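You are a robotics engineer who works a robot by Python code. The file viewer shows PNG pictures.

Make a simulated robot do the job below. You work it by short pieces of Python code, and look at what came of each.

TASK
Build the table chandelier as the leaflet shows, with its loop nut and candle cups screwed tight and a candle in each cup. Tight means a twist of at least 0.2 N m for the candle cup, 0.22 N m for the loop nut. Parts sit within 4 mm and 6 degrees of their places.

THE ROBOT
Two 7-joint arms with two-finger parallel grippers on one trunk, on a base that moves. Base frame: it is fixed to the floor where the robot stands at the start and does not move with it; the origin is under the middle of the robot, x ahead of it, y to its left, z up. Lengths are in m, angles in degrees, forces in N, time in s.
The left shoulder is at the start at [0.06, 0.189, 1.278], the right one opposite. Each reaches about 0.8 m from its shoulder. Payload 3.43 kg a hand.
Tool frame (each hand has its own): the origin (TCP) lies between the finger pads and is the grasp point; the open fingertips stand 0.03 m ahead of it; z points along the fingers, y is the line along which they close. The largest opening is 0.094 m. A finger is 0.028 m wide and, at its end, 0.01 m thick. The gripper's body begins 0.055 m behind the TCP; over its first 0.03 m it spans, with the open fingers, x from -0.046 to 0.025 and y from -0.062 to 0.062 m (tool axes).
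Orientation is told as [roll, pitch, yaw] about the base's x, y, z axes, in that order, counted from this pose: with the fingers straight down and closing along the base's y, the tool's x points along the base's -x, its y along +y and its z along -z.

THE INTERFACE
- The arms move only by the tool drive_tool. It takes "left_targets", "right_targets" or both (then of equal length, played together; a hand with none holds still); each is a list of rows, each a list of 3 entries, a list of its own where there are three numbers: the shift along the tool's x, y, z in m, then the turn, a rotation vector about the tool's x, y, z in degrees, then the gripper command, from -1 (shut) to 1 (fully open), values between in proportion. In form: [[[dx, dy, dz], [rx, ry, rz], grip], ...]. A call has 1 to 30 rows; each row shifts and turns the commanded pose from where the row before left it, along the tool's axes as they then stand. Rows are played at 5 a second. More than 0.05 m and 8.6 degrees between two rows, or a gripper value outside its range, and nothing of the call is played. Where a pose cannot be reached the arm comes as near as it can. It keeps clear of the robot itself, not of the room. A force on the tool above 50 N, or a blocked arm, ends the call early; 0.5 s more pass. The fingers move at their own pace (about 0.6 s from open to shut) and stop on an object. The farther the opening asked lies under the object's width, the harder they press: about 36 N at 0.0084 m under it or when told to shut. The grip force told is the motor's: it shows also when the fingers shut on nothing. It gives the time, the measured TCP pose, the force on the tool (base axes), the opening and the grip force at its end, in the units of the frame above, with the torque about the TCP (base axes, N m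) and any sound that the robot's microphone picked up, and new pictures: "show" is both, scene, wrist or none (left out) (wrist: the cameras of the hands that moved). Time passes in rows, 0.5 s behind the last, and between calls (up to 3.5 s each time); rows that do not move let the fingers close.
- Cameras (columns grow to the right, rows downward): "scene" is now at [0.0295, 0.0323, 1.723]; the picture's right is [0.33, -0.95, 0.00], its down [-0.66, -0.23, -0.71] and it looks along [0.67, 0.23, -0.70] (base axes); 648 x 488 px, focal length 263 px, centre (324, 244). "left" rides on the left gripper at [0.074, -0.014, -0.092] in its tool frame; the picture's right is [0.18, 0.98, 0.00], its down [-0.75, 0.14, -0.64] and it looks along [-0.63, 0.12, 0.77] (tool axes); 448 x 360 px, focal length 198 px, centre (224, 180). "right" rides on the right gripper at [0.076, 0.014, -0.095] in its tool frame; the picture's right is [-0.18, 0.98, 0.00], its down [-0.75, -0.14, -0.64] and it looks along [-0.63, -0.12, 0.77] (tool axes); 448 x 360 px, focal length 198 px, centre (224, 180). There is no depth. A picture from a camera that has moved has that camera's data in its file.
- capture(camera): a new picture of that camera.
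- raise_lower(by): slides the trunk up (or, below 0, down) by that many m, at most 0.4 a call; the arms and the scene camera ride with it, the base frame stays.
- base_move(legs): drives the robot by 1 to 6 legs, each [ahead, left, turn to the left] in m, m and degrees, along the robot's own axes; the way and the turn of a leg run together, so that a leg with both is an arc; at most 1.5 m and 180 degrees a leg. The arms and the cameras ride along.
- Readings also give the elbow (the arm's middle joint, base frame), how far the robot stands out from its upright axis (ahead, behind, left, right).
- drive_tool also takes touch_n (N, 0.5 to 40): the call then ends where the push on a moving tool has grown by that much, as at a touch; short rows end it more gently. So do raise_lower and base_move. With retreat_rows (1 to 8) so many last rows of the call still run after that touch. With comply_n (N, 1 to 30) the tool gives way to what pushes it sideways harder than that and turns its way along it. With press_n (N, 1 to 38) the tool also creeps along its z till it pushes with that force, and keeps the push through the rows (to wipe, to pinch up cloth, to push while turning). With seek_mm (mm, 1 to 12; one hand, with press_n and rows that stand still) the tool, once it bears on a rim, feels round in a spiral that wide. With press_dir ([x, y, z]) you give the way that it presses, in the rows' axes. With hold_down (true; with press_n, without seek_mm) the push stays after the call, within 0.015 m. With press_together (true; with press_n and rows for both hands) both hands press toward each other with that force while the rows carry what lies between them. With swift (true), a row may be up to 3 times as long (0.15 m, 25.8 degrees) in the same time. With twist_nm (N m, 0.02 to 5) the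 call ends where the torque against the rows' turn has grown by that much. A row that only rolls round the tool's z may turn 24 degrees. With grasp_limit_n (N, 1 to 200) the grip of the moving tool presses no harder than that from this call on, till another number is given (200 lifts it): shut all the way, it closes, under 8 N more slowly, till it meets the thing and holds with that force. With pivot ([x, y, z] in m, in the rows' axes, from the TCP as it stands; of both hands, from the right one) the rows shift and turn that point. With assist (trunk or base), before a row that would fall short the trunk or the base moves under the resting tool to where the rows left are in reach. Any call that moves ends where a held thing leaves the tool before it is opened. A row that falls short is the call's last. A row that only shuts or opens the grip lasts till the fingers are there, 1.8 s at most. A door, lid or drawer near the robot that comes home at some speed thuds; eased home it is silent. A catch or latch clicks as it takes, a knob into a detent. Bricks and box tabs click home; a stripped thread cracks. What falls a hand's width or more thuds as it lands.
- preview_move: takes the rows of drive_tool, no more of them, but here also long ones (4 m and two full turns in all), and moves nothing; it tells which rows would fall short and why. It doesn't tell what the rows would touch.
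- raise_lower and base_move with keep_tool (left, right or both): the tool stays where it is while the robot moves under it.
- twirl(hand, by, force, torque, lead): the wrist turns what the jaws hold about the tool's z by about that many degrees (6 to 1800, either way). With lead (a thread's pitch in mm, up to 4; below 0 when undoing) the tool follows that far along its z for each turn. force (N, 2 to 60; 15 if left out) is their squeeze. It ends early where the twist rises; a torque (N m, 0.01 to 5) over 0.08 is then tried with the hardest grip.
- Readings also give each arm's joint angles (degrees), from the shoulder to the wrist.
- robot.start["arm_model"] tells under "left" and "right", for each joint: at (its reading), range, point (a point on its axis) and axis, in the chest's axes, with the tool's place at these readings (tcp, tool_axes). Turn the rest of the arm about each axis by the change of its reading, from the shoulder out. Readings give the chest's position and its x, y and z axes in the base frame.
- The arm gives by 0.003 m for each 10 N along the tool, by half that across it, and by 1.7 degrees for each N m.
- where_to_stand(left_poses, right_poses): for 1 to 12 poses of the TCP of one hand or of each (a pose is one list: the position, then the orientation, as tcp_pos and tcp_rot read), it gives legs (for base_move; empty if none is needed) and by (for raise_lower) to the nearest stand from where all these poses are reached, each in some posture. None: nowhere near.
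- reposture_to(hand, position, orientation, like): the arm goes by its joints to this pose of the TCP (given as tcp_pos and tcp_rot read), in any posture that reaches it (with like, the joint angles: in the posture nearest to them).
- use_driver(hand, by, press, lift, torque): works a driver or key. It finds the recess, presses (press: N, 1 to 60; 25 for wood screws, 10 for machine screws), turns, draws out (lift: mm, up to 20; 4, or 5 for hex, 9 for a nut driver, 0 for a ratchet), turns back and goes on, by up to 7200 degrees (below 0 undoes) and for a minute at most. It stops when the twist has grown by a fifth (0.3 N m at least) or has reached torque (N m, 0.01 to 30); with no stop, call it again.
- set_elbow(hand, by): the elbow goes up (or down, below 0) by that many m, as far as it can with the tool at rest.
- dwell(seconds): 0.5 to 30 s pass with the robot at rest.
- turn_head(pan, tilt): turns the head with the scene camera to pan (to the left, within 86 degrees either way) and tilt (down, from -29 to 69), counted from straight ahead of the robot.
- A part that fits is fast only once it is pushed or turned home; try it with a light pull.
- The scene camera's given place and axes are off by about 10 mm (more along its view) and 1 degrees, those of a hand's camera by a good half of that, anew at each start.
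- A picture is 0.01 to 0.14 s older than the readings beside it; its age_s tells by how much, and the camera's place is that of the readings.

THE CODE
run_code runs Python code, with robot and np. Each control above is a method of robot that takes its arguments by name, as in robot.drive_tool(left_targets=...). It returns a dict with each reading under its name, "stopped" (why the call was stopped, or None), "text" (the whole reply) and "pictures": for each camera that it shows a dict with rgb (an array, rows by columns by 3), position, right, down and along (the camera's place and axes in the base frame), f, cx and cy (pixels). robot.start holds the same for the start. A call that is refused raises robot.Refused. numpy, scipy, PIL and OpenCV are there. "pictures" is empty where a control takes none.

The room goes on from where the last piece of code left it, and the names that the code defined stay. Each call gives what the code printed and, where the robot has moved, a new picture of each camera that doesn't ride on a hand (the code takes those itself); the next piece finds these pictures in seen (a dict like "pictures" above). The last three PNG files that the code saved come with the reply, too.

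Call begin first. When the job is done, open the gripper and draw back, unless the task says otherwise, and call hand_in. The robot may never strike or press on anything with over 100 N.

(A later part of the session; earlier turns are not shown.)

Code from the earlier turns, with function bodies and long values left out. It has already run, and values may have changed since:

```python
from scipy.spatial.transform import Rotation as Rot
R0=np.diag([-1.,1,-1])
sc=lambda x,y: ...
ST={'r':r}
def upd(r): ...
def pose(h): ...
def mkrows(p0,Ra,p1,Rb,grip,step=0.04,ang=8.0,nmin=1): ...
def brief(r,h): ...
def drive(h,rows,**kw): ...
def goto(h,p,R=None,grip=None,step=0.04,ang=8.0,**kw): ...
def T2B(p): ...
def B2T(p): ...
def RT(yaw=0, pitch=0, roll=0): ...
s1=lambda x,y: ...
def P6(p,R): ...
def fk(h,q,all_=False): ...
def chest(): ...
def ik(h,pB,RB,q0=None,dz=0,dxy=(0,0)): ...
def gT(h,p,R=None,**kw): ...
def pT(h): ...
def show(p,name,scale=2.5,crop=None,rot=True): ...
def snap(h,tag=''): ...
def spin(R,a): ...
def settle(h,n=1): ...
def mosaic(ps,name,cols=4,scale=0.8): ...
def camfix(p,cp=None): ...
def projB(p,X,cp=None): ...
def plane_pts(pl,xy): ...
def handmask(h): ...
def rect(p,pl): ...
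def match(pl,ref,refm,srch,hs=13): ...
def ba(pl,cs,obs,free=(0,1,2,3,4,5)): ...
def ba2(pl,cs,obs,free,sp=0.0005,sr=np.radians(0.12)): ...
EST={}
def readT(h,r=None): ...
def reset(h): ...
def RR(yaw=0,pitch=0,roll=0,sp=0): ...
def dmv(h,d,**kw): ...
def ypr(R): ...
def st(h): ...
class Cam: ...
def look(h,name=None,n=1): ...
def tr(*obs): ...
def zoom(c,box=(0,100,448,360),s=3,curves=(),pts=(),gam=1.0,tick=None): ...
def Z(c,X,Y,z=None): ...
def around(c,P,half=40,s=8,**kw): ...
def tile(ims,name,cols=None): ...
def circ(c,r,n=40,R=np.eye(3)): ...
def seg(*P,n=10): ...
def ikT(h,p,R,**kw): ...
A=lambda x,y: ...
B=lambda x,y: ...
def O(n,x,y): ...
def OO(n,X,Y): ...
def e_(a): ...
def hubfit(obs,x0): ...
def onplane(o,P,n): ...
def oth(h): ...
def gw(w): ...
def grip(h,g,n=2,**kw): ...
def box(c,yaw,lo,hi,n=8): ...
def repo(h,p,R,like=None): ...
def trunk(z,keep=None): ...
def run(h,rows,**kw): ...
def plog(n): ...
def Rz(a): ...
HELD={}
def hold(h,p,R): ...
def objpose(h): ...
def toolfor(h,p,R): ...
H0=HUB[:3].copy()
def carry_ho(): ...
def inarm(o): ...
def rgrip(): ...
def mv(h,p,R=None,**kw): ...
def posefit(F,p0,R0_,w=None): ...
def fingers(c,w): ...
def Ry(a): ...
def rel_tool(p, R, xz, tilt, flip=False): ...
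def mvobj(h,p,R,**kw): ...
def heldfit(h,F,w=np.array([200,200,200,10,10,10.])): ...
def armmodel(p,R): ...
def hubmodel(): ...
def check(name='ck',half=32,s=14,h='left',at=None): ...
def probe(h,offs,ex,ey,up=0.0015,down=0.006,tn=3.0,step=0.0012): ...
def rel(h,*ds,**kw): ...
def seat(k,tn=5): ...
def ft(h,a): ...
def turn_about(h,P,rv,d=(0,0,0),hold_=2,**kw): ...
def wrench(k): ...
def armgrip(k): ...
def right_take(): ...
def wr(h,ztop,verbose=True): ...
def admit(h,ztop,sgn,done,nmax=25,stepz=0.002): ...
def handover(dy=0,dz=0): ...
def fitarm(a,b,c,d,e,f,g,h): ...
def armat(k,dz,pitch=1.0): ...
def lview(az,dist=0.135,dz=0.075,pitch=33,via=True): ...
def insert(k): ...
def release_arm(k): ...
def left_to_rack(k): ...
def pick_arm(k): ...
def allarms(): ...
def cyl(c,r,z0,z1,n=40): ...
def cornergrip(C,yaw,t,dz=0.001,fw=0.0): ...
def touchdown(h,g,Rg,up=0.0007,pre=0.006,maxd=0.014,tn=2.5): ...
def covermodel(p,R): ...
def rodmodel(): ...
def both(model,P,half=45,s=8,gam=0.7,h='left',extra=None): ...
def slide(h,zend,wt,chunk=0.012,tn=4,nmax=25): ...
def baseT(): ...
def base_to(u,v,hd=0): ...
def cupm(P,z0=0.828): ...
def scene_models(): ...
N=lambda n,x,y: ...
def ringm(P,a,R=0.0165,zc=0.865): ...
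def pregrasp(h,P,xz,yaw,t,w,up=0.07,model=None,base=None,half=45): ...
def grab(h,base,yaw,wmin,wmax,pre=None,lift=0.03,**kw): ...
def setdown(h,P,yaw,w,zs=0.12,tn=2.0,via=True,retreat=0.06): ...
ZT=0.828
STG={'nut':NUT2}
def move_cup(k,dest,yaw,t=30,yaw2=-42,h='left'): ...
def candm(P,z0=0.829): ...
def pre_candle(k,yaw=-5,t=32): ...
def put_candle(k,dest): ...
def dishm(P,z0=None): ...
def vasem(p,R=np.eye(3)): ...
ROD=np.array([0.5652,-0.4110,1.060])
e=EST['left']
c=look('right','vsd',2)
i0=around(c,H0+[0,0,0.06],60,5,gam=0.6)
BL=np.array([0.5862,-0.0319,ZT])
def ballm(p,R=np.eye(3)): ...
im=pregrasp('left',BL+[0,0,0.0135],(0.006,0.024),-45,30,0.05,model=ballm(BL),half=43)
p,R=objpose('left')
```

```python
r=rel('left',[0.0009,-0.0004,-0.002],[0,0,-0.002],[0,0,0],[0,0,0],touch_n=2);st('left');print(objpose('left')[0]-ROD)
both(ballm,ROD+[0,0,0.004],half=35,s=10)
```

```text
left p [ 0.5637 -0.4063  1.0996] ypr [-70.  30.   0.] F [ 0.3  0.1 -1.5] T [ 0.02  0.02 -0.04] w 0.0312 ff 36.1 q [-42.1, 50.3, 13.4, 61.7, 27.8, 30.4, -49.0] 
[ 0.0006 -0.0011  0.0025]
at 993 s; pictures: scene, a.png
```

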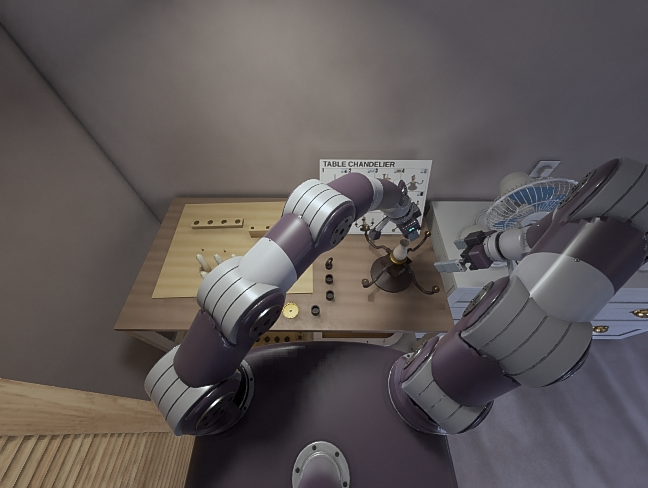

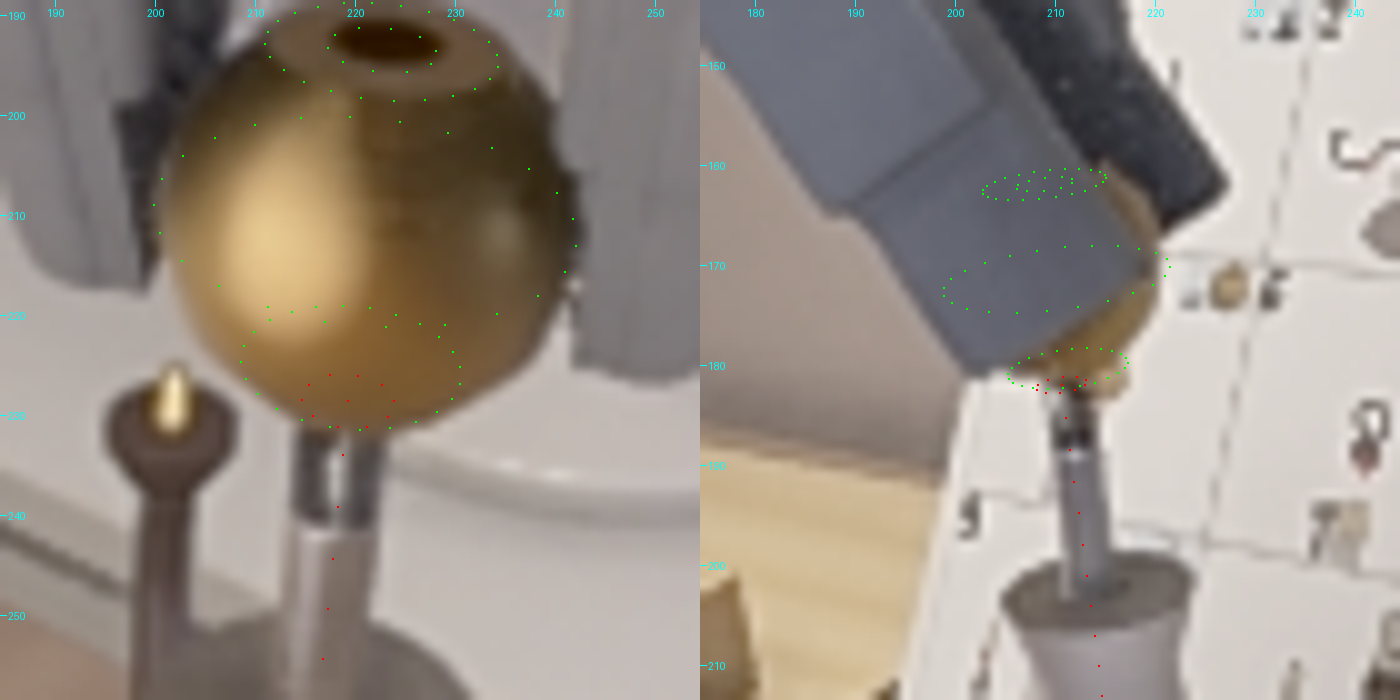

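```python
r=rel('left',*[[0,0,-0.001]]*9,[0,0,0],[0,0,0],touch_n=2);st('left');print(objpose('left')[0]-ROD)
both(ballm,ROD+[0,0,0.0],half=35,s=10)
```

```text
left p [ 0.5633 -0.4068  1.0973] ypr [-69.9  30.2   0.1] F [ 2.6  0.1 -2.8] T [-0.01 -0.09 -0.01] w 0.0312 ff 36.1 q [-42.2, 50.3, 13.7, 61.8, 28.1, 29.8, -49.3] stopped in row 6 (left hand): the force on the tool changed by as much as was asked; the commanded pose now lies on the row's line, as far along as the tool got
[ 0.0004 -0.0016  0.0002]
at 995 s; pictures: scene, a.png
```

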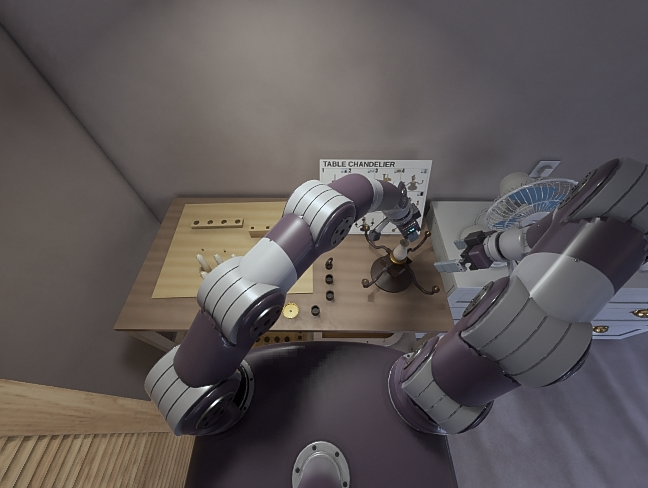

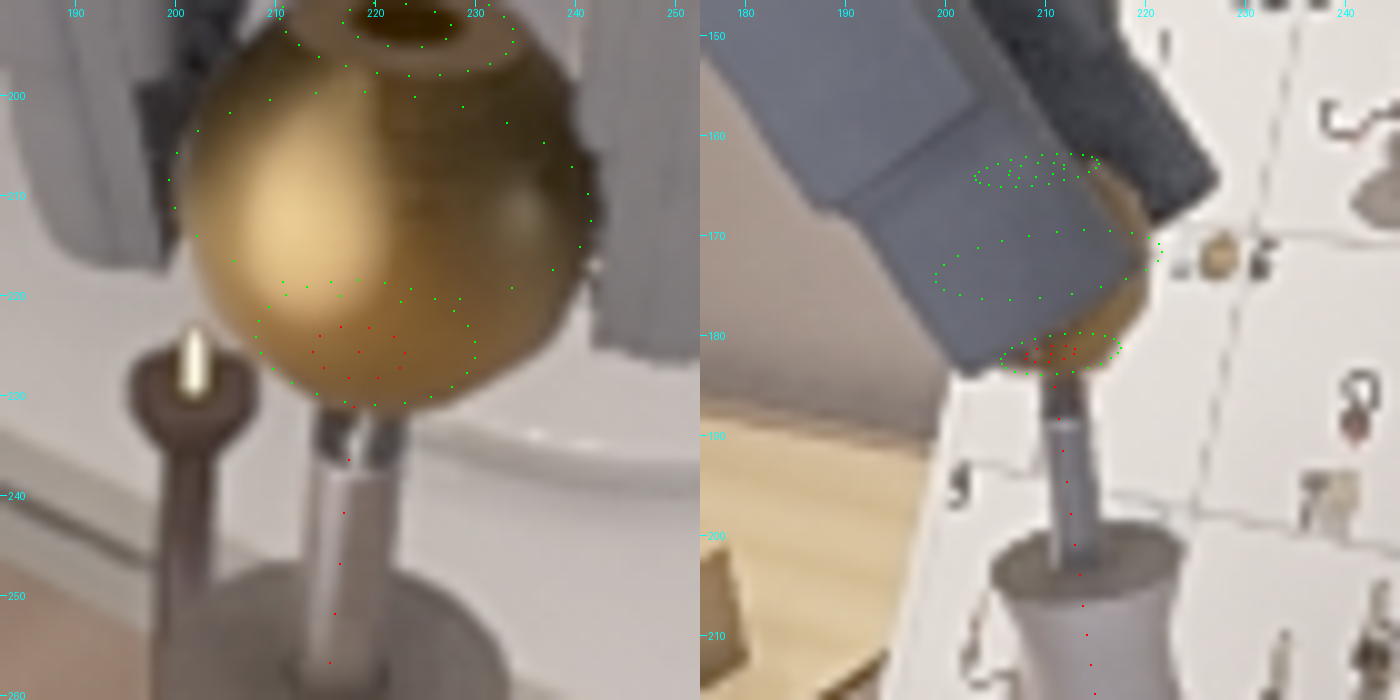

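```python
def FF(h):
    r=ST['r'];return B2T(r.get(h+'_mean force',r[h+'_contact_force'])).round(1)
r=rel('left',[0,0,0.002],[0,0,0],[0,0,0],[0,0,0]);print(FF('left'),objpose('left')[0]-ROD)
for i in range(5):
    r=rel('left',[0,0,-0.001],[0,0,0],[0,0,0],[0,0,0]);print(FF('left'),objpose('left')[0]-ROD, readT('left',r)[0])
    if FF('left')[2]>2.5:break
print(r['text'])
```

```text
[-0.1 -0.3 -1.1] [-0.0004 -0.0007  0.0016]
[ 0.2 -0.3 -1.1] [-0.0006 -0.0008  0.0007] [ 0.5626 -0.4064  1.0977]
[1.3 0.1 1.1] [-0.0004 -0.001  -0.0003] [ 0.5632 -0.4071  1.0963]
[ 2.9 -0.   3.8] [-0.0002 -0.0009 -0.0012] [ 0.5634 -0.4068  1.0959]
clock: 998.4
left_tcp_pos: [0.6949, 0.002, 1.0959]
left_tcp_rot: [0.2, -30.2, -34.0]
left_contact_force: [1.8, 1.6, 3.7]
left_mean force: [2.37, 1.67, 3.77]
left_ft_torque: [0.09, -0.12, 0.02]
left_grip_width: 0.0312
left_finger_force: 36.0
left_joint angles: [-42.2, 50.2, 13.9, 61.9, 28.2, 29.4, -49.5]
left_elbow: [0.367, 0.0872, 1.4093]
right_tcp_pos: [0.679, -0.1393, 1.1125]
right_tcp_rot: [-0.1, -32.3, 80.7]
right_contact_force: [-0.5, 0.4, -0.3]
right_mean force: [0.22, 0.18, -0.09]
right_ft_torque: [-0.01, -0.02, -0.01]
right_grip_width: 0.0938
right_finger_force: 0.0
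right_joint angles: [45.4, 17.2, 28.6, 103.9, 51.5, 43.0, -132.7]
right_elbow: [0.4923, -0.2165, 1.5049]
left joints allow a turn about the tool's z of: [130.0, -220.0]
trunk travel left (down, up): [-0.838, 0.152]
robot x, y, heading: [0.1513, -0.0726, 36.0]
stands out: [0.526, 0.261, 0.28, 0.489]
chest position: [0.1549, -0.0734, 1.2652]
chest axes: [[0.8089, 0.588, -0.0016], [-0.588, 0.8089, 0.0015], [0.0022, -0.0003, 1.0]]
head pan, tilt: [0.1, 55.1]
at 998 s; pictures: scene
```

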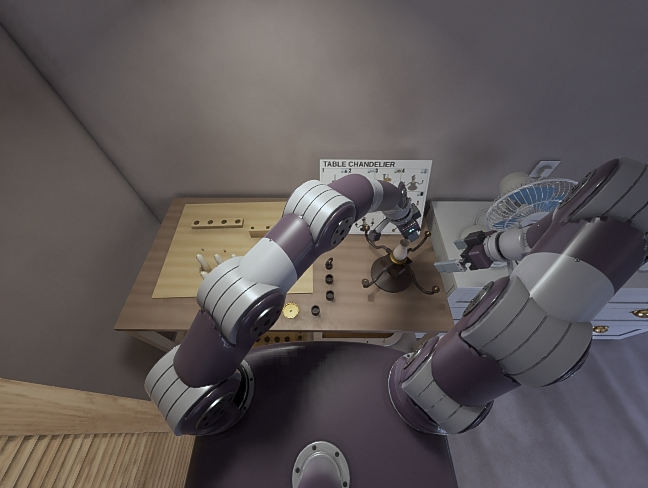

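```python
def feel(h,n,dz=0.0007,F0=np.array([0,-0.3,-1.1]),k=0.0003,fz=3.0):
    for i in range(n):
        F=FF(h)-F0
        d=np.r_[np.clip(F[:2]*k,-0.0007,0.0007), -dz if F[2]<fz else 0]
        if np.linalg.norm(F[:2])<0.6:d[:2]=0
        r=rel(h,d,[0,0,0],[0,0,0],[0,0,0]);print((d*1000).round(1),FF(h)-F0,(objpose(h)[0]*1000).round(1))
feel('left',6)
```

```text
[0.7 0.1 0. ] [1.4 0.5 0. ] [ 565.5 -411.9 1058.5]
[ 0.4  0.2 -0.7] [ 0.3  0.2 -0.2] [ 565.8 -411.8 1057.7]
[ 0.   0.  -0.7] [0.2 0.1 0. ] [ 566.  -411.7 1056.8]
[ 0.   0.  -0.7] [0.4 0.  0.1] [ 565.8 -411.7 1056.3]
[ 0.   0.  -0.7] [ 1.6  0.2 -0.2] [ 565.7 -411.7 1055.7]
[ 0.5  0.1 -0.7] [ 0.1  0.7 -0.2] [ 566.  -411.8 1054.9]
at 1004 s; pictures: scene
```

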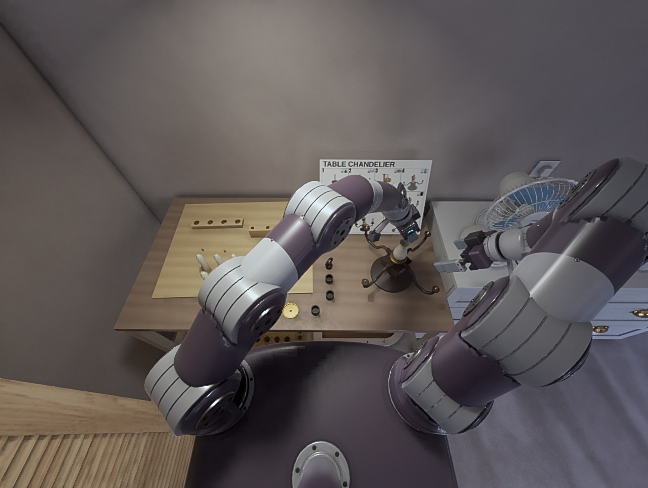

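```python
ok=slide('left',1.025,1.0,chunk=0.008,tn=3);print(ok,objpose('left')[0])
both(ballm,ROD+[0,0,-0.025],half=40,s=9)
```

```text
z-zend 21.8 [-0.   0.2 -1.2] 
z-zend 14.0 [ 0.1 -0.1 -1.5] 
z-zend 5.8 [-0.3 -2.  -1. ] 
z-zend 2.1 [ 0.4 -0.2  0.1] stop
True [ 0.5667 -0.4115  1.0271]
at 1011 s; pictures: scene, a.png
```

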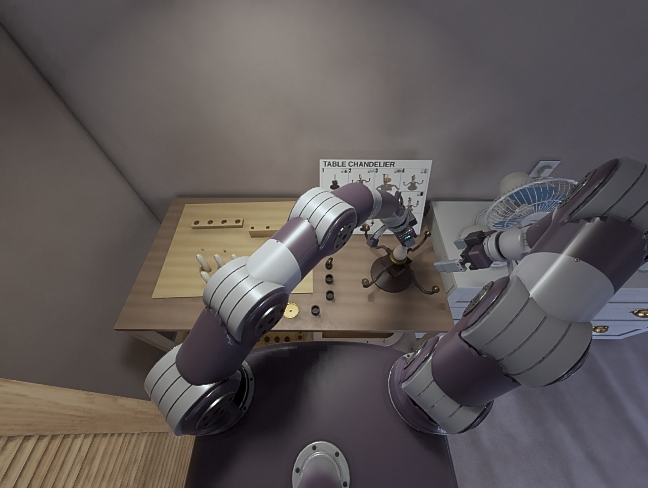

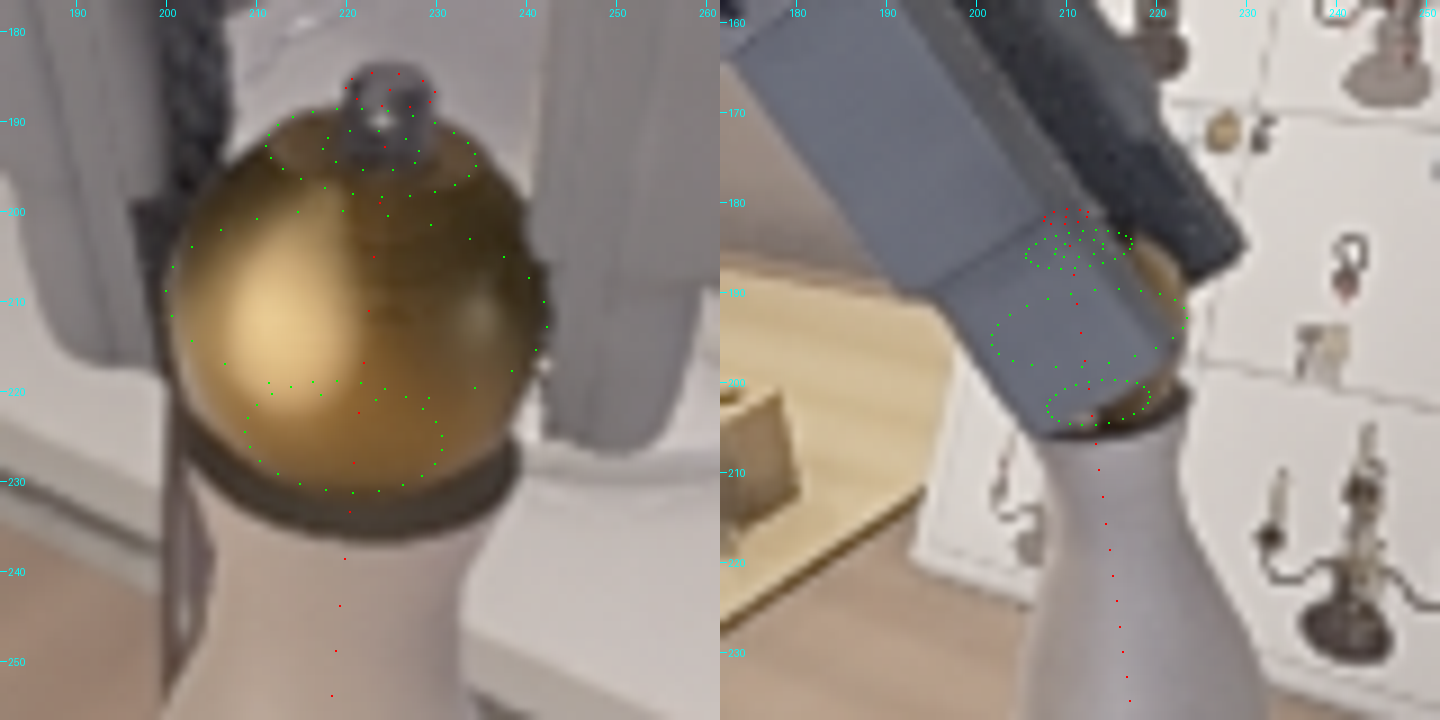

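```python
grip('left',gw(0.036),2);grip('left',gw(0.055),2)
e=EST['left'];d=-e['R'][:,2]
r=rel('left',*[d*0.01+np.array([0,0,0.002])]*5,[0,0,0],touch_n=4);st('left')
a=look('left','bl',3);b=look('right','br',3)
tile([around(a,ROD+[0,0,-0.025],40,9,gam=0.7,curves=rodmodel()),around(b,ROD+[0,0,-0.025],40,9,gam=0.7,curves=rodmodel())],'a.png')
```

```text
left p [ 0.5559 -0.3834  1.1166] ypr [-69.9  30.   -0.1] F [ 0.6 -0.6  0. ] T [ 0.02 -0.    0.04] w 0.0549 ff 0.1 q [-40.7, 43.5, 16.4, 67.2, 30.0, 29.4, -52.5]
at 1015 s; pictures: scene, a.png
```

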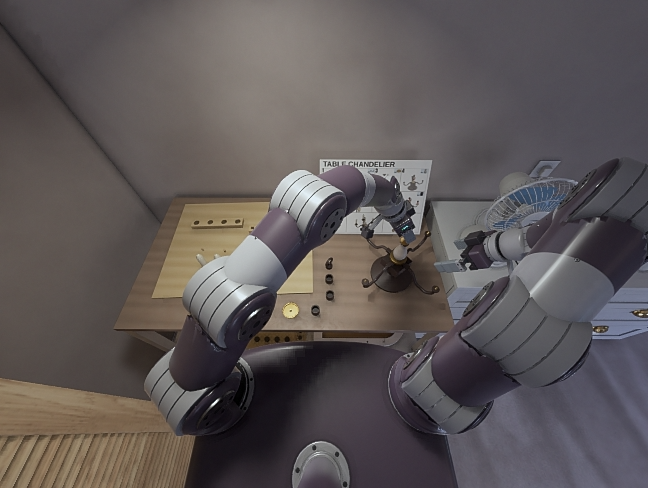

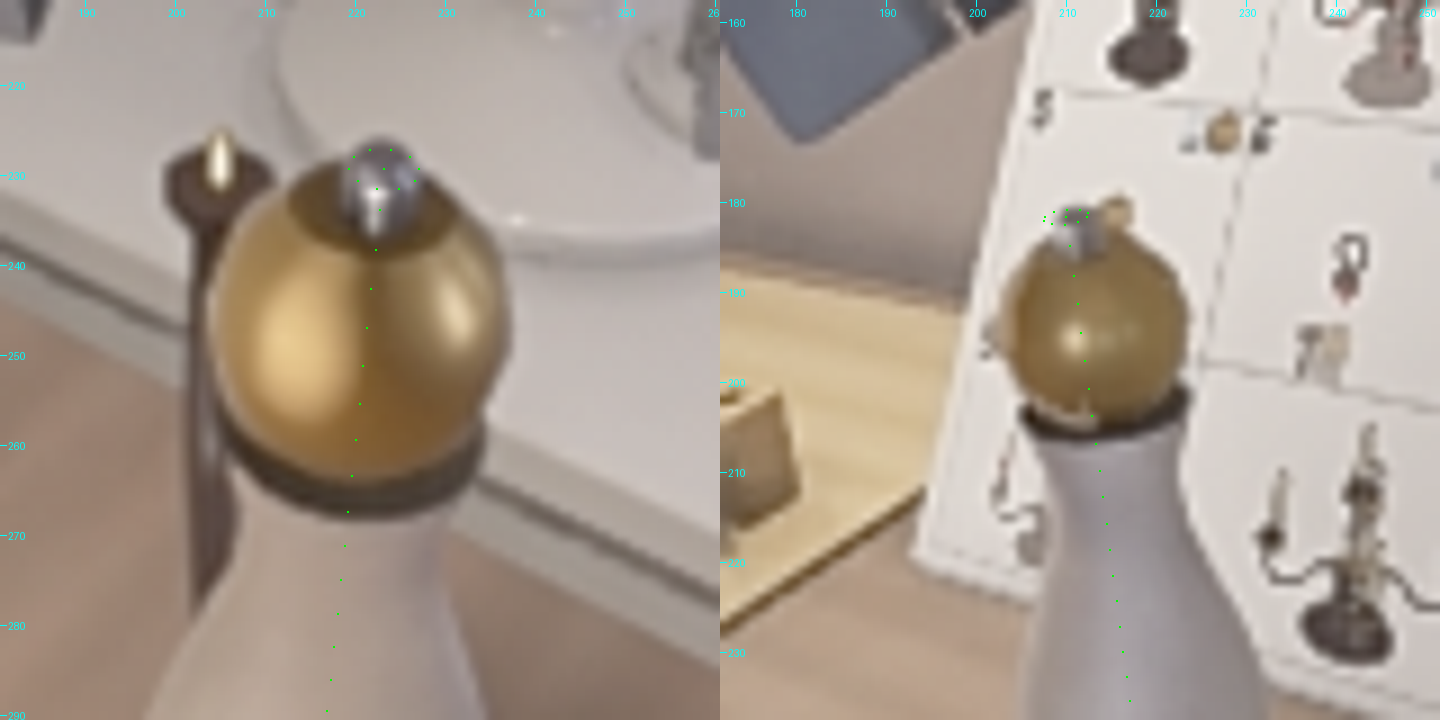

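```python
print(STG)
for y in (-42,138):print(y,ikT('right',[0.6003,-0.1754,0.8845],RR(y,0)))
for y in (-150,-90,-42,0,60,120,160):print(y,ikT('right',[0.5652,-0.411,1.125],RR(y,0)))
```

```text
{'nut': array([ 0.6003, -0.1754,  0.8199]), 'cup4': array([ 0.5346, -0.1751,  0.8204]), 'cup2': array([ 0.471 , -0.1755,  0.8204]), 'cup3': array([ 0.4142, -0.125 ,  0.8198]), 'dC': array([ 0.4208, -0.0386,  0.8198]), 'c1': array([0.5806, 0.1597, 0.8294]), 'c2': array([0.5808, 0.2224, 0.8288]), 'c3': array([0.5802, 0.2838, 0.8296]), 'c4': array([0.5115, 0.2501, 0.8281]), 'dD': array([0.4247, 0.052 , 0.8199])}
-42 (array([-20.,  69.,  18.,  60.,  -0.,  34.,  62.]), 0.0)
138 (array([ -20.,   69.,   18.,   60.,   -0.,   33., -118.]), 0.0)
-150 (array([   2.,   38.,  -12.,  124.,  -39.,   22., -171.]), 72.4)
-90 (array([  5.,  41., -12., 111., 163., -38., -81.]), 37.9)
-42 (array([10., 26., 21., 87., -0., 47., 33.]), 0.0)
0 (array([10., 26., 21., 87., -0., 47., -9.]), 0.0)
60 (array([ 10.,  26.,  21.,  87.,  -0.,  47., -69.]), 0.0)
120 (array([  10.,   26.,   21.,   87.,   -0.,   47., -129.]), 0.0)
160 (array([  10.,   26.,   21.,   87.,   -0.,   47., -169.]), 0.0)
at 1015 s; pictures: none, as the robot has not moved
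```

```python
print(ikT('left',[0.50,0.0,0.98],RR(-60,20)))
mv('left',[0.53,-0.30,1.16],RR(-70,28))
mv('left',[0.50,0.0,1.08],RR(-60,20),grip=1)
mv('left',[0.50,0.0,0.98],RR(-60,20),hold=1);st('left')
N0=STG['nut'].copy()
mv('right',[0.46,-0.50,1.19],RR(60,15));st('right')
mv('right',[0.56,-0.25,1.15],RR(120,0));st('right')
mv('right',[N0[0],N0[1],0.97],RR(138,0),grip=gw(0.04),hold=1);st('right')
def nutm(P,R=np.eye(3)):
    P=np.array(P);ring=circ([0,0,0],0.017,30,Rot.from_euler('x',90,degrees=True).as_matrix())+[0,0,0.037]
    return [(R@c.T).T+P for c in [ring,circ([0,0,0],0.012,24),circ([0,0,0.0],0.0035,10)]]
a=look('left','bl',3);b=look('right','br',3)
cv=nutm(N0,Rz(-42))
tile([around(a,N0+[0,0,0.03],40,9,gam=0.6,curves=cv),around(b,N0+[0,0,0.03],40,9,gam=0.6,curves=cv)],'a.png')
```

```text
(array([   4.,    9.,   74.,   74.,   53.,   23., -114.]), 0.0)
SHORT left [0.0017 0.0027 0.0058]
left p [ 0.4994 -0.0002  0.9763] ypr [-59.8  19.8  -0.1] F [-0.3 -0.  -0.4] T [-0.01  0.04 -0.05] w 0.0942 ff 0.1 q [3.2, 16.1, 61.8, 83.9, 64.4, 19.7, -124.6] 
right p [ 0.4598 -0.4986  1.1907] ypr [59.7 14.9  0.1] F [ 0.1 -0.1  0.9] T [ 0.01  0.02 -0.04] w 0.0938 ff 0.1 q [35.4, 10.7, 17.1, 104.4, 19.3, 50.9, -107.9] 
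right p [ 0.559  -0.2495  1.1496] ypr [120.2  -0.   -0.3] F [-0.2 -0.7 -0.2] T [ 0.01 -0.01  0.01] w 0.0938 ff 0.1 q [-11.7, 24.9, 16.2, 89.7, 0.0, 48.8, -108.5] 
right p [ 0.5977 -0.1765  0.9707] ypr [138.   -0.2   0.3] F [ 0.8  0.1 -0.4] T [-0.04  0.01 -0.01] w 0.0399 ff 0.0 q [-19.3, 54.6, 18.5, 69.2, -0.6, 37.7, -118.1]
at 1026 s; pictures: scene, a.png
```

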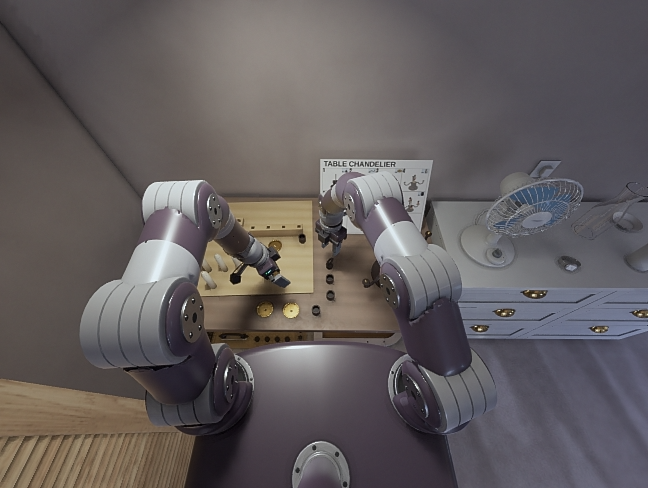

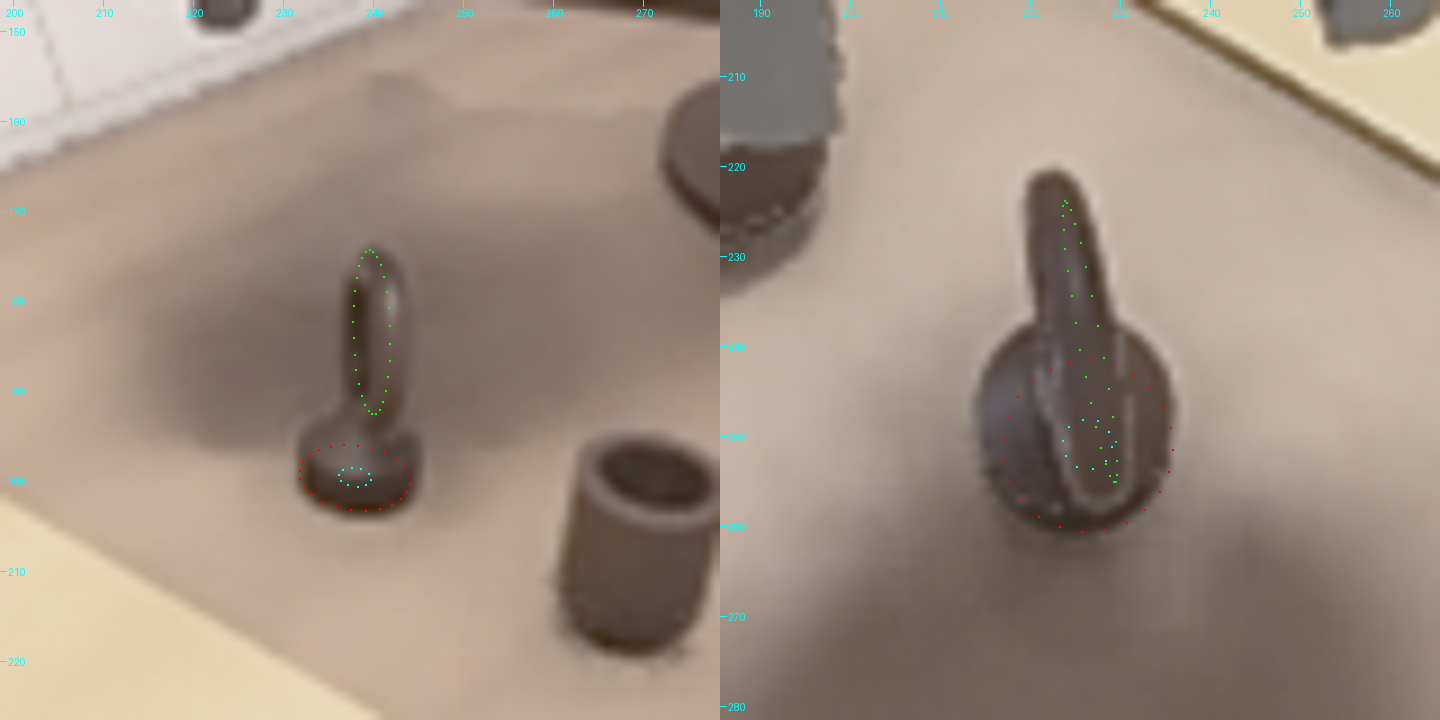

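```python
N0=N0+0.0008*e_(-132)*0
mv('right',[N0[0],N0[1],0.925],RR(138,0),grip=gw(0.03),step=0.02,hold=1)
mv('right',[N0[0],N0[1],0.8855],RR(138,0),step=0.01,hold=1,touch_n=4);st('right')
mv('right',[N0[0],N0[1],0.8855],RR(138,0),hold=1);st('right')
def nutm(P,R=np.eye(3)):
    P=np.array(P);ring=circ([0,0,0],0.017,30,Rot.from_euler('x',90,degrees=True).as_matrix())+[0,0,0.037]
    return [(R@c.T).T+P for c in [ring,circ([0,0,0],0.012,24),circ([0,0,0.008],0.012,24)]]
a=look('left','bl',3);b=look('right','br',3)
cv=nutm(N0,Rz(-42))
tile([around(a,N0+[0,0,0.03],40,9,gam=0.6,curves=cv),around(b,N0+[0,0,0.025],45,8,gam=0.6,curves=cv)],'a.png')
```

```text
right p [ 0.5996 -0.1749  0.8848] ypr [138.    0.2  -0.1] F [-0.4  0.1  0.8] T [-0.01 -0.01 -0.03] w 0.03 ff 0.0 q [-19.3, 68.2, 18.6, 60.0, 0.2, 33.1, -118.8] 
right p [ 0.6    -0.1752  0.8857] ypr [138.    0.2  -0.1] F [ 0.3  0.3 -0.2] T [0.03 0.03 0.01] w 0.03 ff 0.0 q [-19.2, 68.1, 18.5, 59.9, 0.2, 33.3, -118.9]
at 1030 s; pictures: scene, a.png
```

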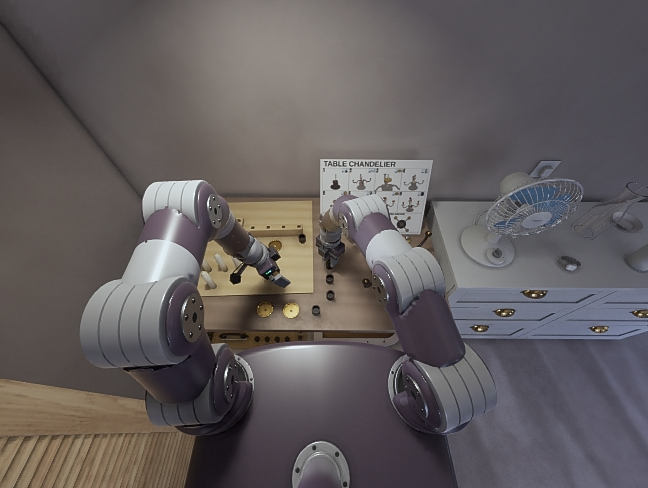

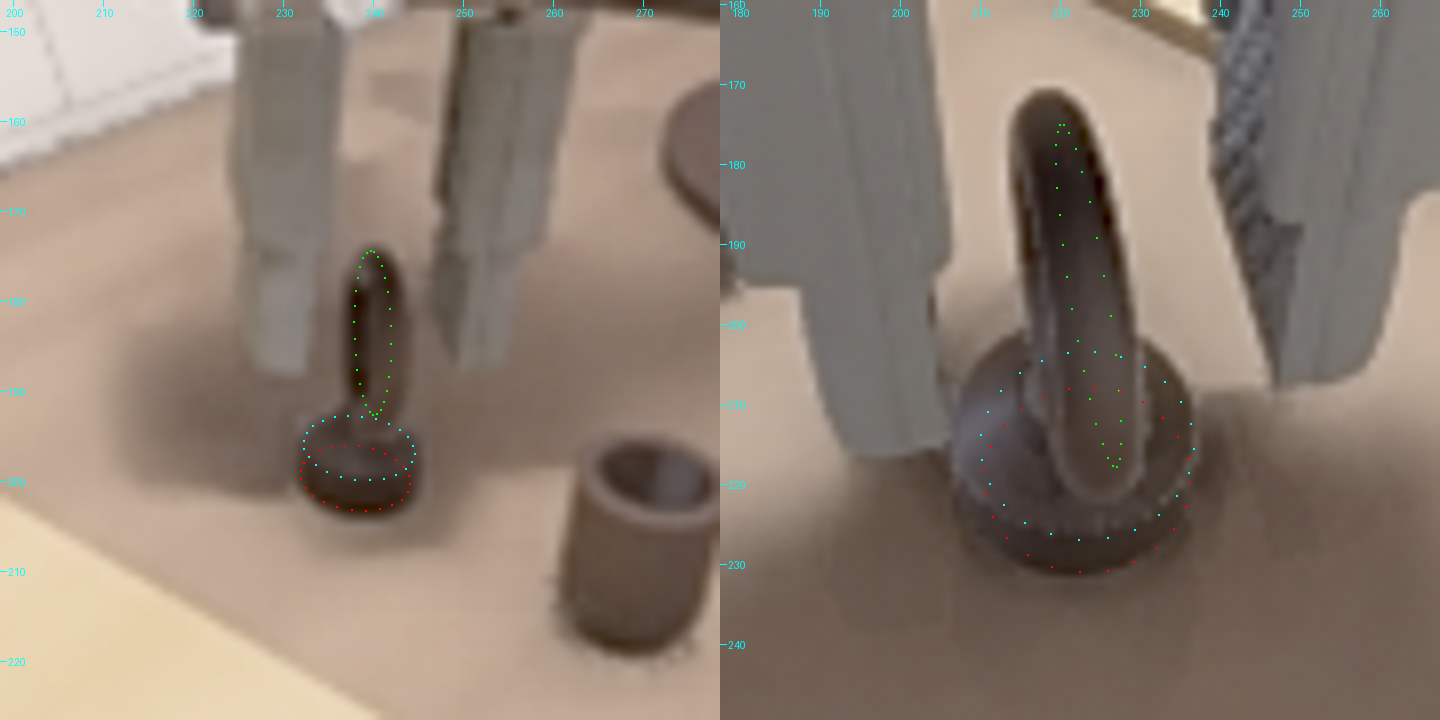

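```python
rel('right',0.0006*e_(228)+0.0004*e_(138),[0,0,0])
N0=np.array([*EST['right']['p'][:2],0.820])
grip('right',gw(0.014),2)
grab('right',N0,138,0.003,0.0095,lift=0.03)
mv('right',[0.575,-0.13,0.99],RR(138,0),step=0.02,hold=1)
def nutm(P,R=np.eye(3)):
    P=np.array(P);ring=circ([0,0,0],0.017,30,Rot.from_euler('x',90,degrees=True).as_matrix())+[0,0,0.037]
    return [(R@c.T).T+P for c in [ring,circ([0,0,0],0.0137,24),circ([0,0,0.008],0.0137,24)]]
ims=[]
for y in (120,30,-60):
    mv('right',[0.575,-0.13,0.99],RR((y+ypr(EST['right']['R'])[0])/2,0));mv('right',[0.575,-0.13,0.99],RR(y,0),hold=2);st('right')
    a=look('left','n%d'%y,3);p,R=objpose('right');ims.append(around(a,p+[0,0,0.03],30,10,gam=0.6,curves=nutm(p,R)))
tile(ims,'a.png')
```

```text
right p [ 0.5994 -0.1752  0.8859] ypr [137.9  -0.2   0.5] F [ 0.5  0.  -0.3] T [-0.03 -0.04 -0.01] w 0.0072 ff 35.6 q [-19.4, 68.1, 18.5, 60.0, -0.7, 33.5, -117.9] 
right p [ 0.5997 -0.1754  0.9159] ypr [137.9  -0.2   0.5] F [-0.  -0.2 -0.8] T [ 0.02 -0.01  0.03] w 0.0072 ff 36.3 q [-19.5, 63.0, 18.8, 63.4, -0.7, 34.9, -117.9] 
right p [ 0.5756 -0.1297  0.9902] ypr [120.1  -0.2   0.3] F [ 0.1  0.9 -0.7] T [-0.02  0.08 -0.04] w 0.0072 ff 35.8 q [-25.3, 51.2, 19.1, 70.9, -0.2, 38.9, -94.6] 
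right p [ 0.5753 -0.1308  0.99  ] ypr [30.1 -0.2 -0.1] F [-0.3  0.4 -1. ] T [-0.01 -0.02  0.01] w 0.0072 ff 36.0 q [-25.3, 50.8, 19.7, 70.8, -0.3, 38.8, -4.7] 
right p [ 0.5759 -0.1301  0.9894] ypr [-60.3   0.2   0.4] F [ 0.   0.  -1.5] T [ 0.02  0.01 -0.04] w 0.0072 ff 36.0 q [-25.4, 50.4, 20.4, 70.7, -0.5, 37.9, 85.9]
at 1045 s; pictures: scene, a.png
```

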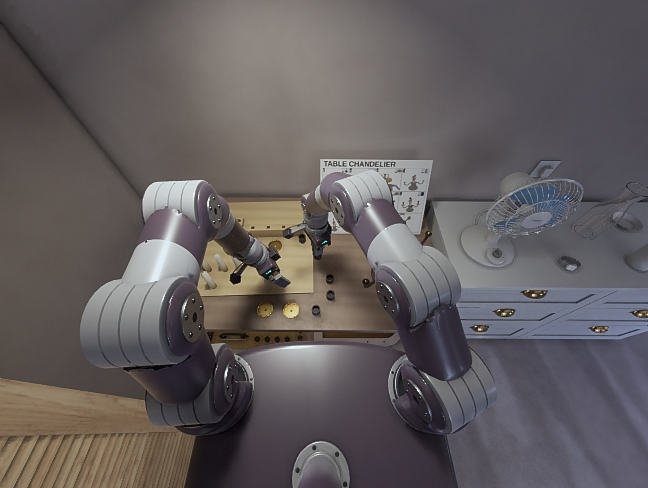

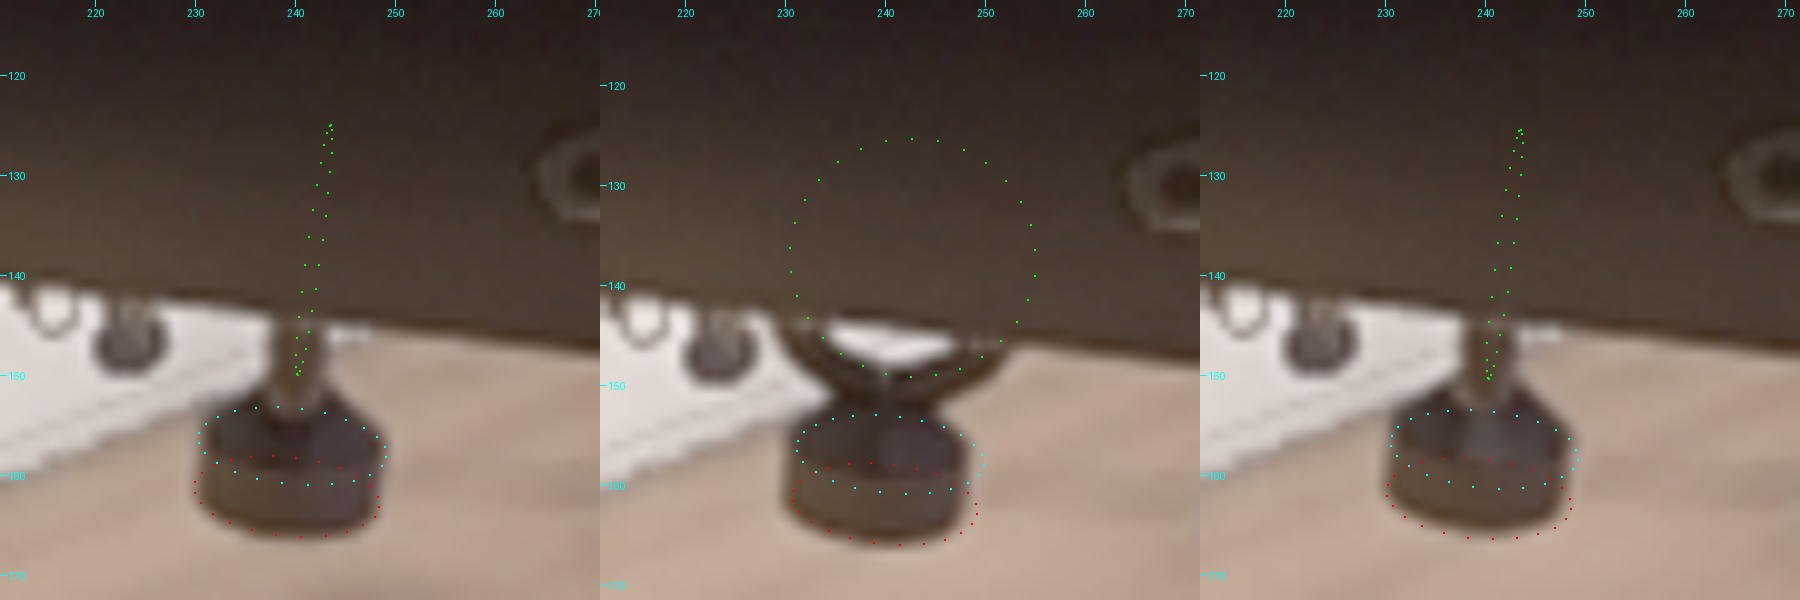

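```python
HELD['right']=(HELD['right'][0]+np.array([-0.0013,0,0]),HELD['right'][1]);print(HELD['right'])
mv('right',[0.575,-0.13,1.05],RR(20,0))
mv('right',[0.57,-0.18,1.19],RR(90,0));
mvobj('right',ROD+[0,0,0.06],Rz(145));st('right')
mv('left',[0.50,-0.10,1.10],RR(-70,28))
P=ROD+0.125*e_(110)+[0,0,0.02]
mv('left',P,RR(-70,32),hold=1);st('left')
mvobj('right',ROD+[0,0,0.02],Rz(145),step=0.02,hold=1)
mvobj('right',ROD+[0,0,0.006],Rz(145),step=0.005,hold=1,touch_n=3);st('right');print(objpose('right')[0]-ROD)
both(nutm,ROD+[0,0,0.005],half=35,s=10,h='right')
```

```text
(array([-0.0016, -0.0006,  0.0659]), array([[-1.    ,  0.0017,  0.0035],
       [ 0.0018,  1.    ,  0.0087],
       [-0.0035,  0.0087, -1.    ]]))
SHORT right [ 0.0004  0.0065 -0.0222]
right p [ 0.5664 -0.4134  1.1887] ypr [144.3  -0.3   0.9] F [-0.9  0.  -1.2] T [-0.02  0.02 -0.02] w 0.0072 ff 35.6 q [9.9, 23.6, 15.8, 86.2, -1.0, 54.4, -153.7] 
left p [ 0.5232 -0.2943  1.0811] ypr [-70.1  31.9  -0.3] F [-0.4 -0.7 -0.2] T [-0.01  0.01  0.02] w 0.0942 ff 0.0 q [-34.0, 24.6, 42.5, 75.9, 61.4, 20.9, -91.4] 
right p [ 0.5679 -0.4103  1.1304] ypr [144.7  -0.    0.6] F [0.3 0.1 0. ] T [-0.01  0.01  0.01] w 0.0072 ff 35.8 q [9.5, 27.8, 19.6, 86.7, -0.8, 46.0, -153.8] 
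[0.0014 0.0015 0.0045]
at 1058 s; pictures: scene, a.png
```

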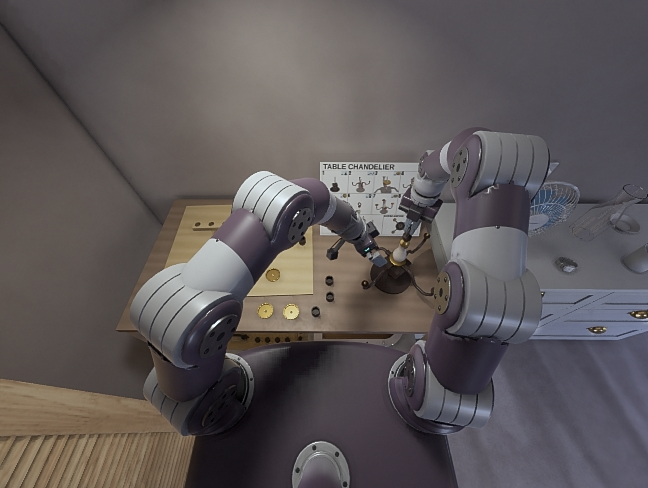

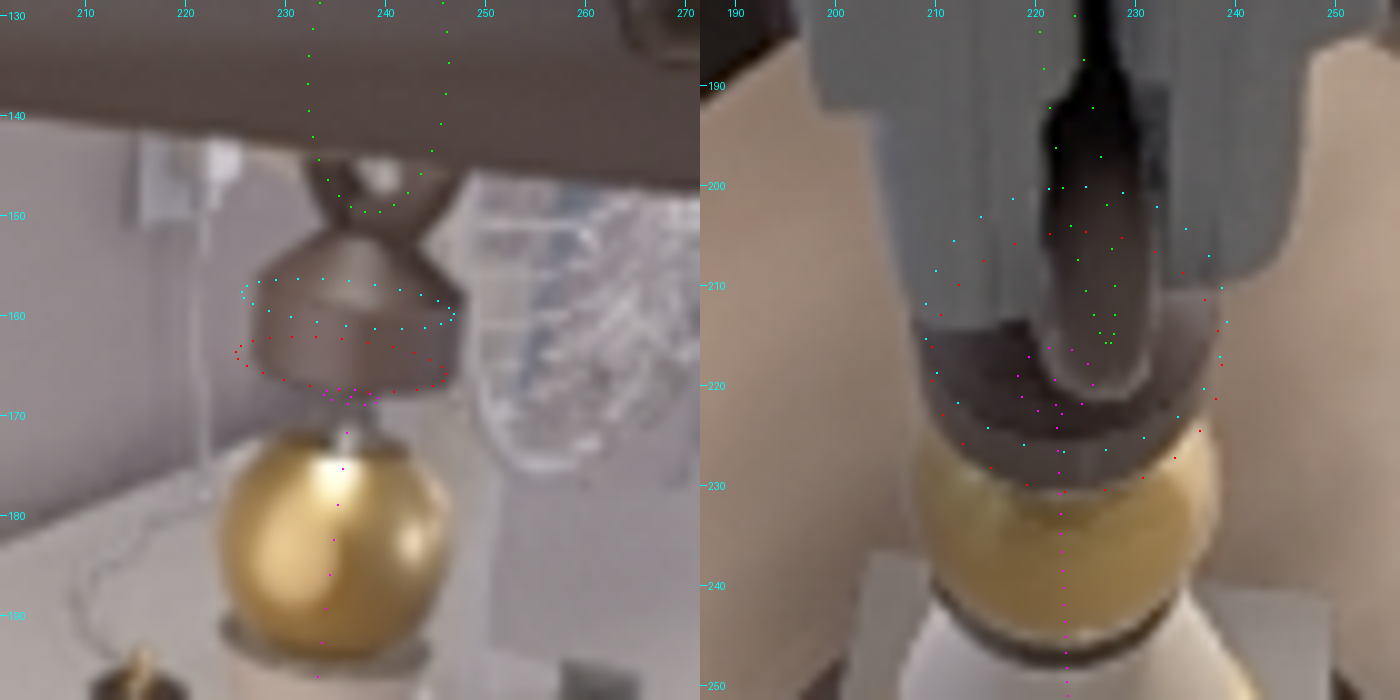

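```python
HELD['right']=(np.array([-0.0015,0.0,0.0659]),np.diag([-1.,1,-1]))
ims=[]
for y in (55,150):
    mvobj('right',ROD+[0,0,0.006],Rz(y),hold=1);mvobj('right',ROD+[0,0,0.005],Rz(y),hold=1);st('right');print(objpose('right')[0]-ROD)
    a=look('left','bl',3);b=look('right','br',3);p,R=objpose('right')
    cv=nutm(p,R)[1:]+rodmodel()+[circ([ROD[0],ROD[1],1.0405],0.0156,24),circ([ROD[0],ROD[1],1.027],0.015,24)]
    ims+=[around(a,ROD+[0,0,-0.003],24,10,gam=0.7,curves=cv),around(b,ROD+[0,0,-0.008],24,10,gam=0.7,curves=cv)]
tile(ims,'a.png')
```

```text
right p [ 0.5651 -0.4125  1.1306] ypr [55.2  0.2 -0.1] F [-0.  -0.4 -0.8] T [0.   0.   0.04] w 0.0072 ff 35.7 q [10.1, 26.9, 20.4, 87.1, 0.0, 45.3, -65.3] 
[ 0.001  -0.0001  0.0047]
right p [ 0.5667 -0.4119  1.1308] ypr [150.1  -0.    0.3] F [-0.4  0.4 -0.3] T [ 0.01 -0.02  0.  ] w 0.0072 ff 35.5 q [9.8, 27.2, 20.6, 86.3, -0.6, 46.0, -159.5] 
[ 0.0001 -0.0005  0.0049]
at 1065 s; pictures: scene, a.png
```

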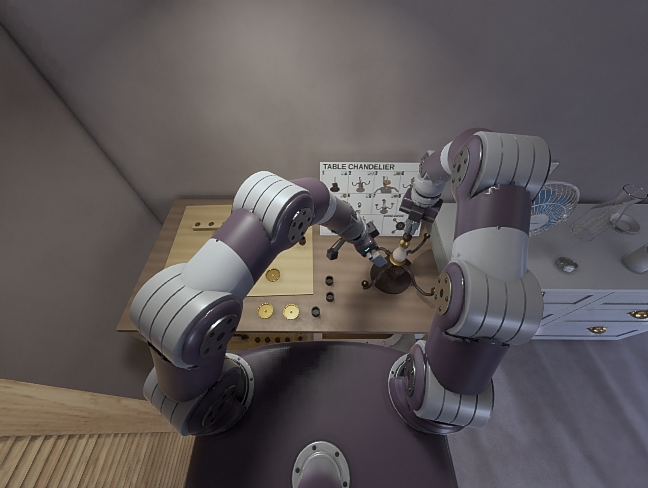

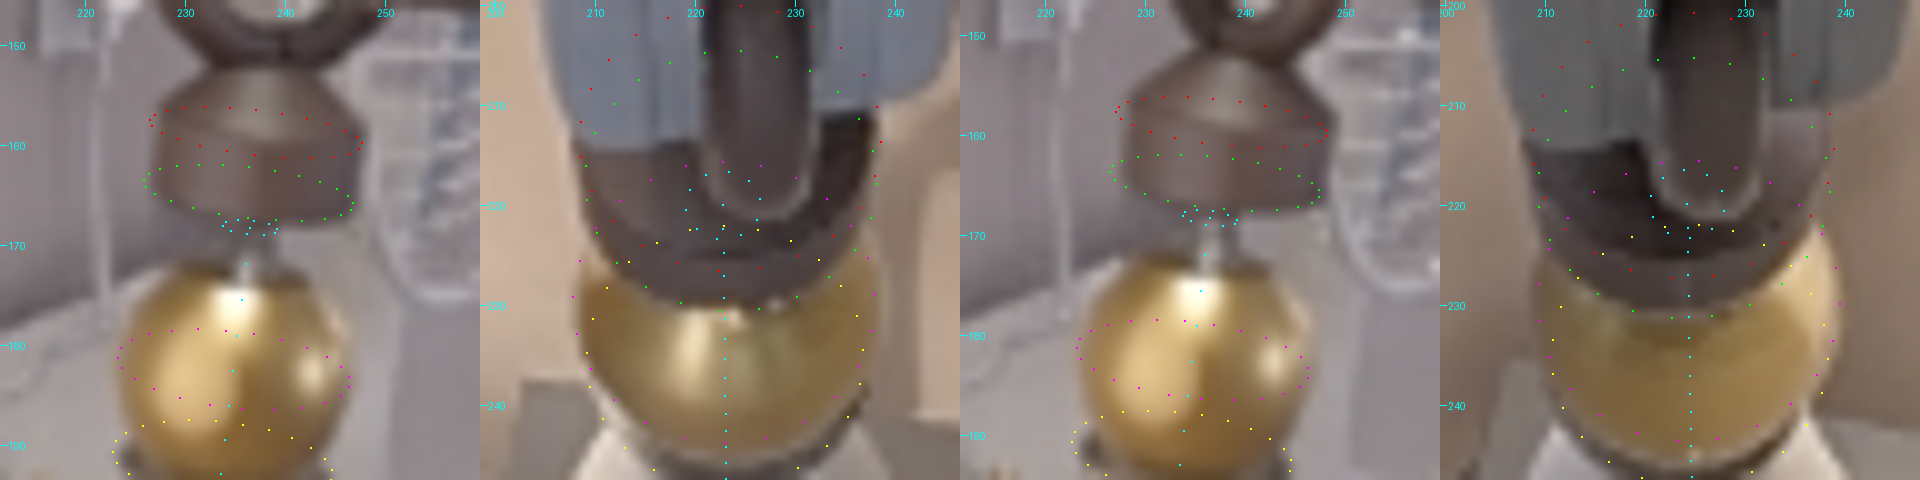

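```python
r=rel('right',[0.0015,0,0],[0,0,0],[0,0,0],[0,0,0]);F0=FF('right');print(F0)
def nview():
    a=look('left','bl',3);b=look('right','br',3);p,R=objpose('right')
    cv=nutm(p,R)[1:]+rodmodel()+[circ([ROD[0],ROD[1],1.0405],0.0156,24)]
    tile([around(a,ROD+[0,0,-0.003],24,14,gam=0.7,curves=cv),around(b,ROD+[0,0,-0.008],24,14,gam=0.7,curves=cv)],'a.png')
r=rel('right',[0,0,-0.003],[0,0,0],[0,0,0],[0,0,0],touch_n=2);print(FF('right'),objpose('right')[0]-ROD)
nview()
```

```text
[-0.1 -0.2 -0.8]
[ 0.3  0.2 -1.1] [0.002  0.0002 0.0017]
at 1067 s; pictures: scene, a.png
```

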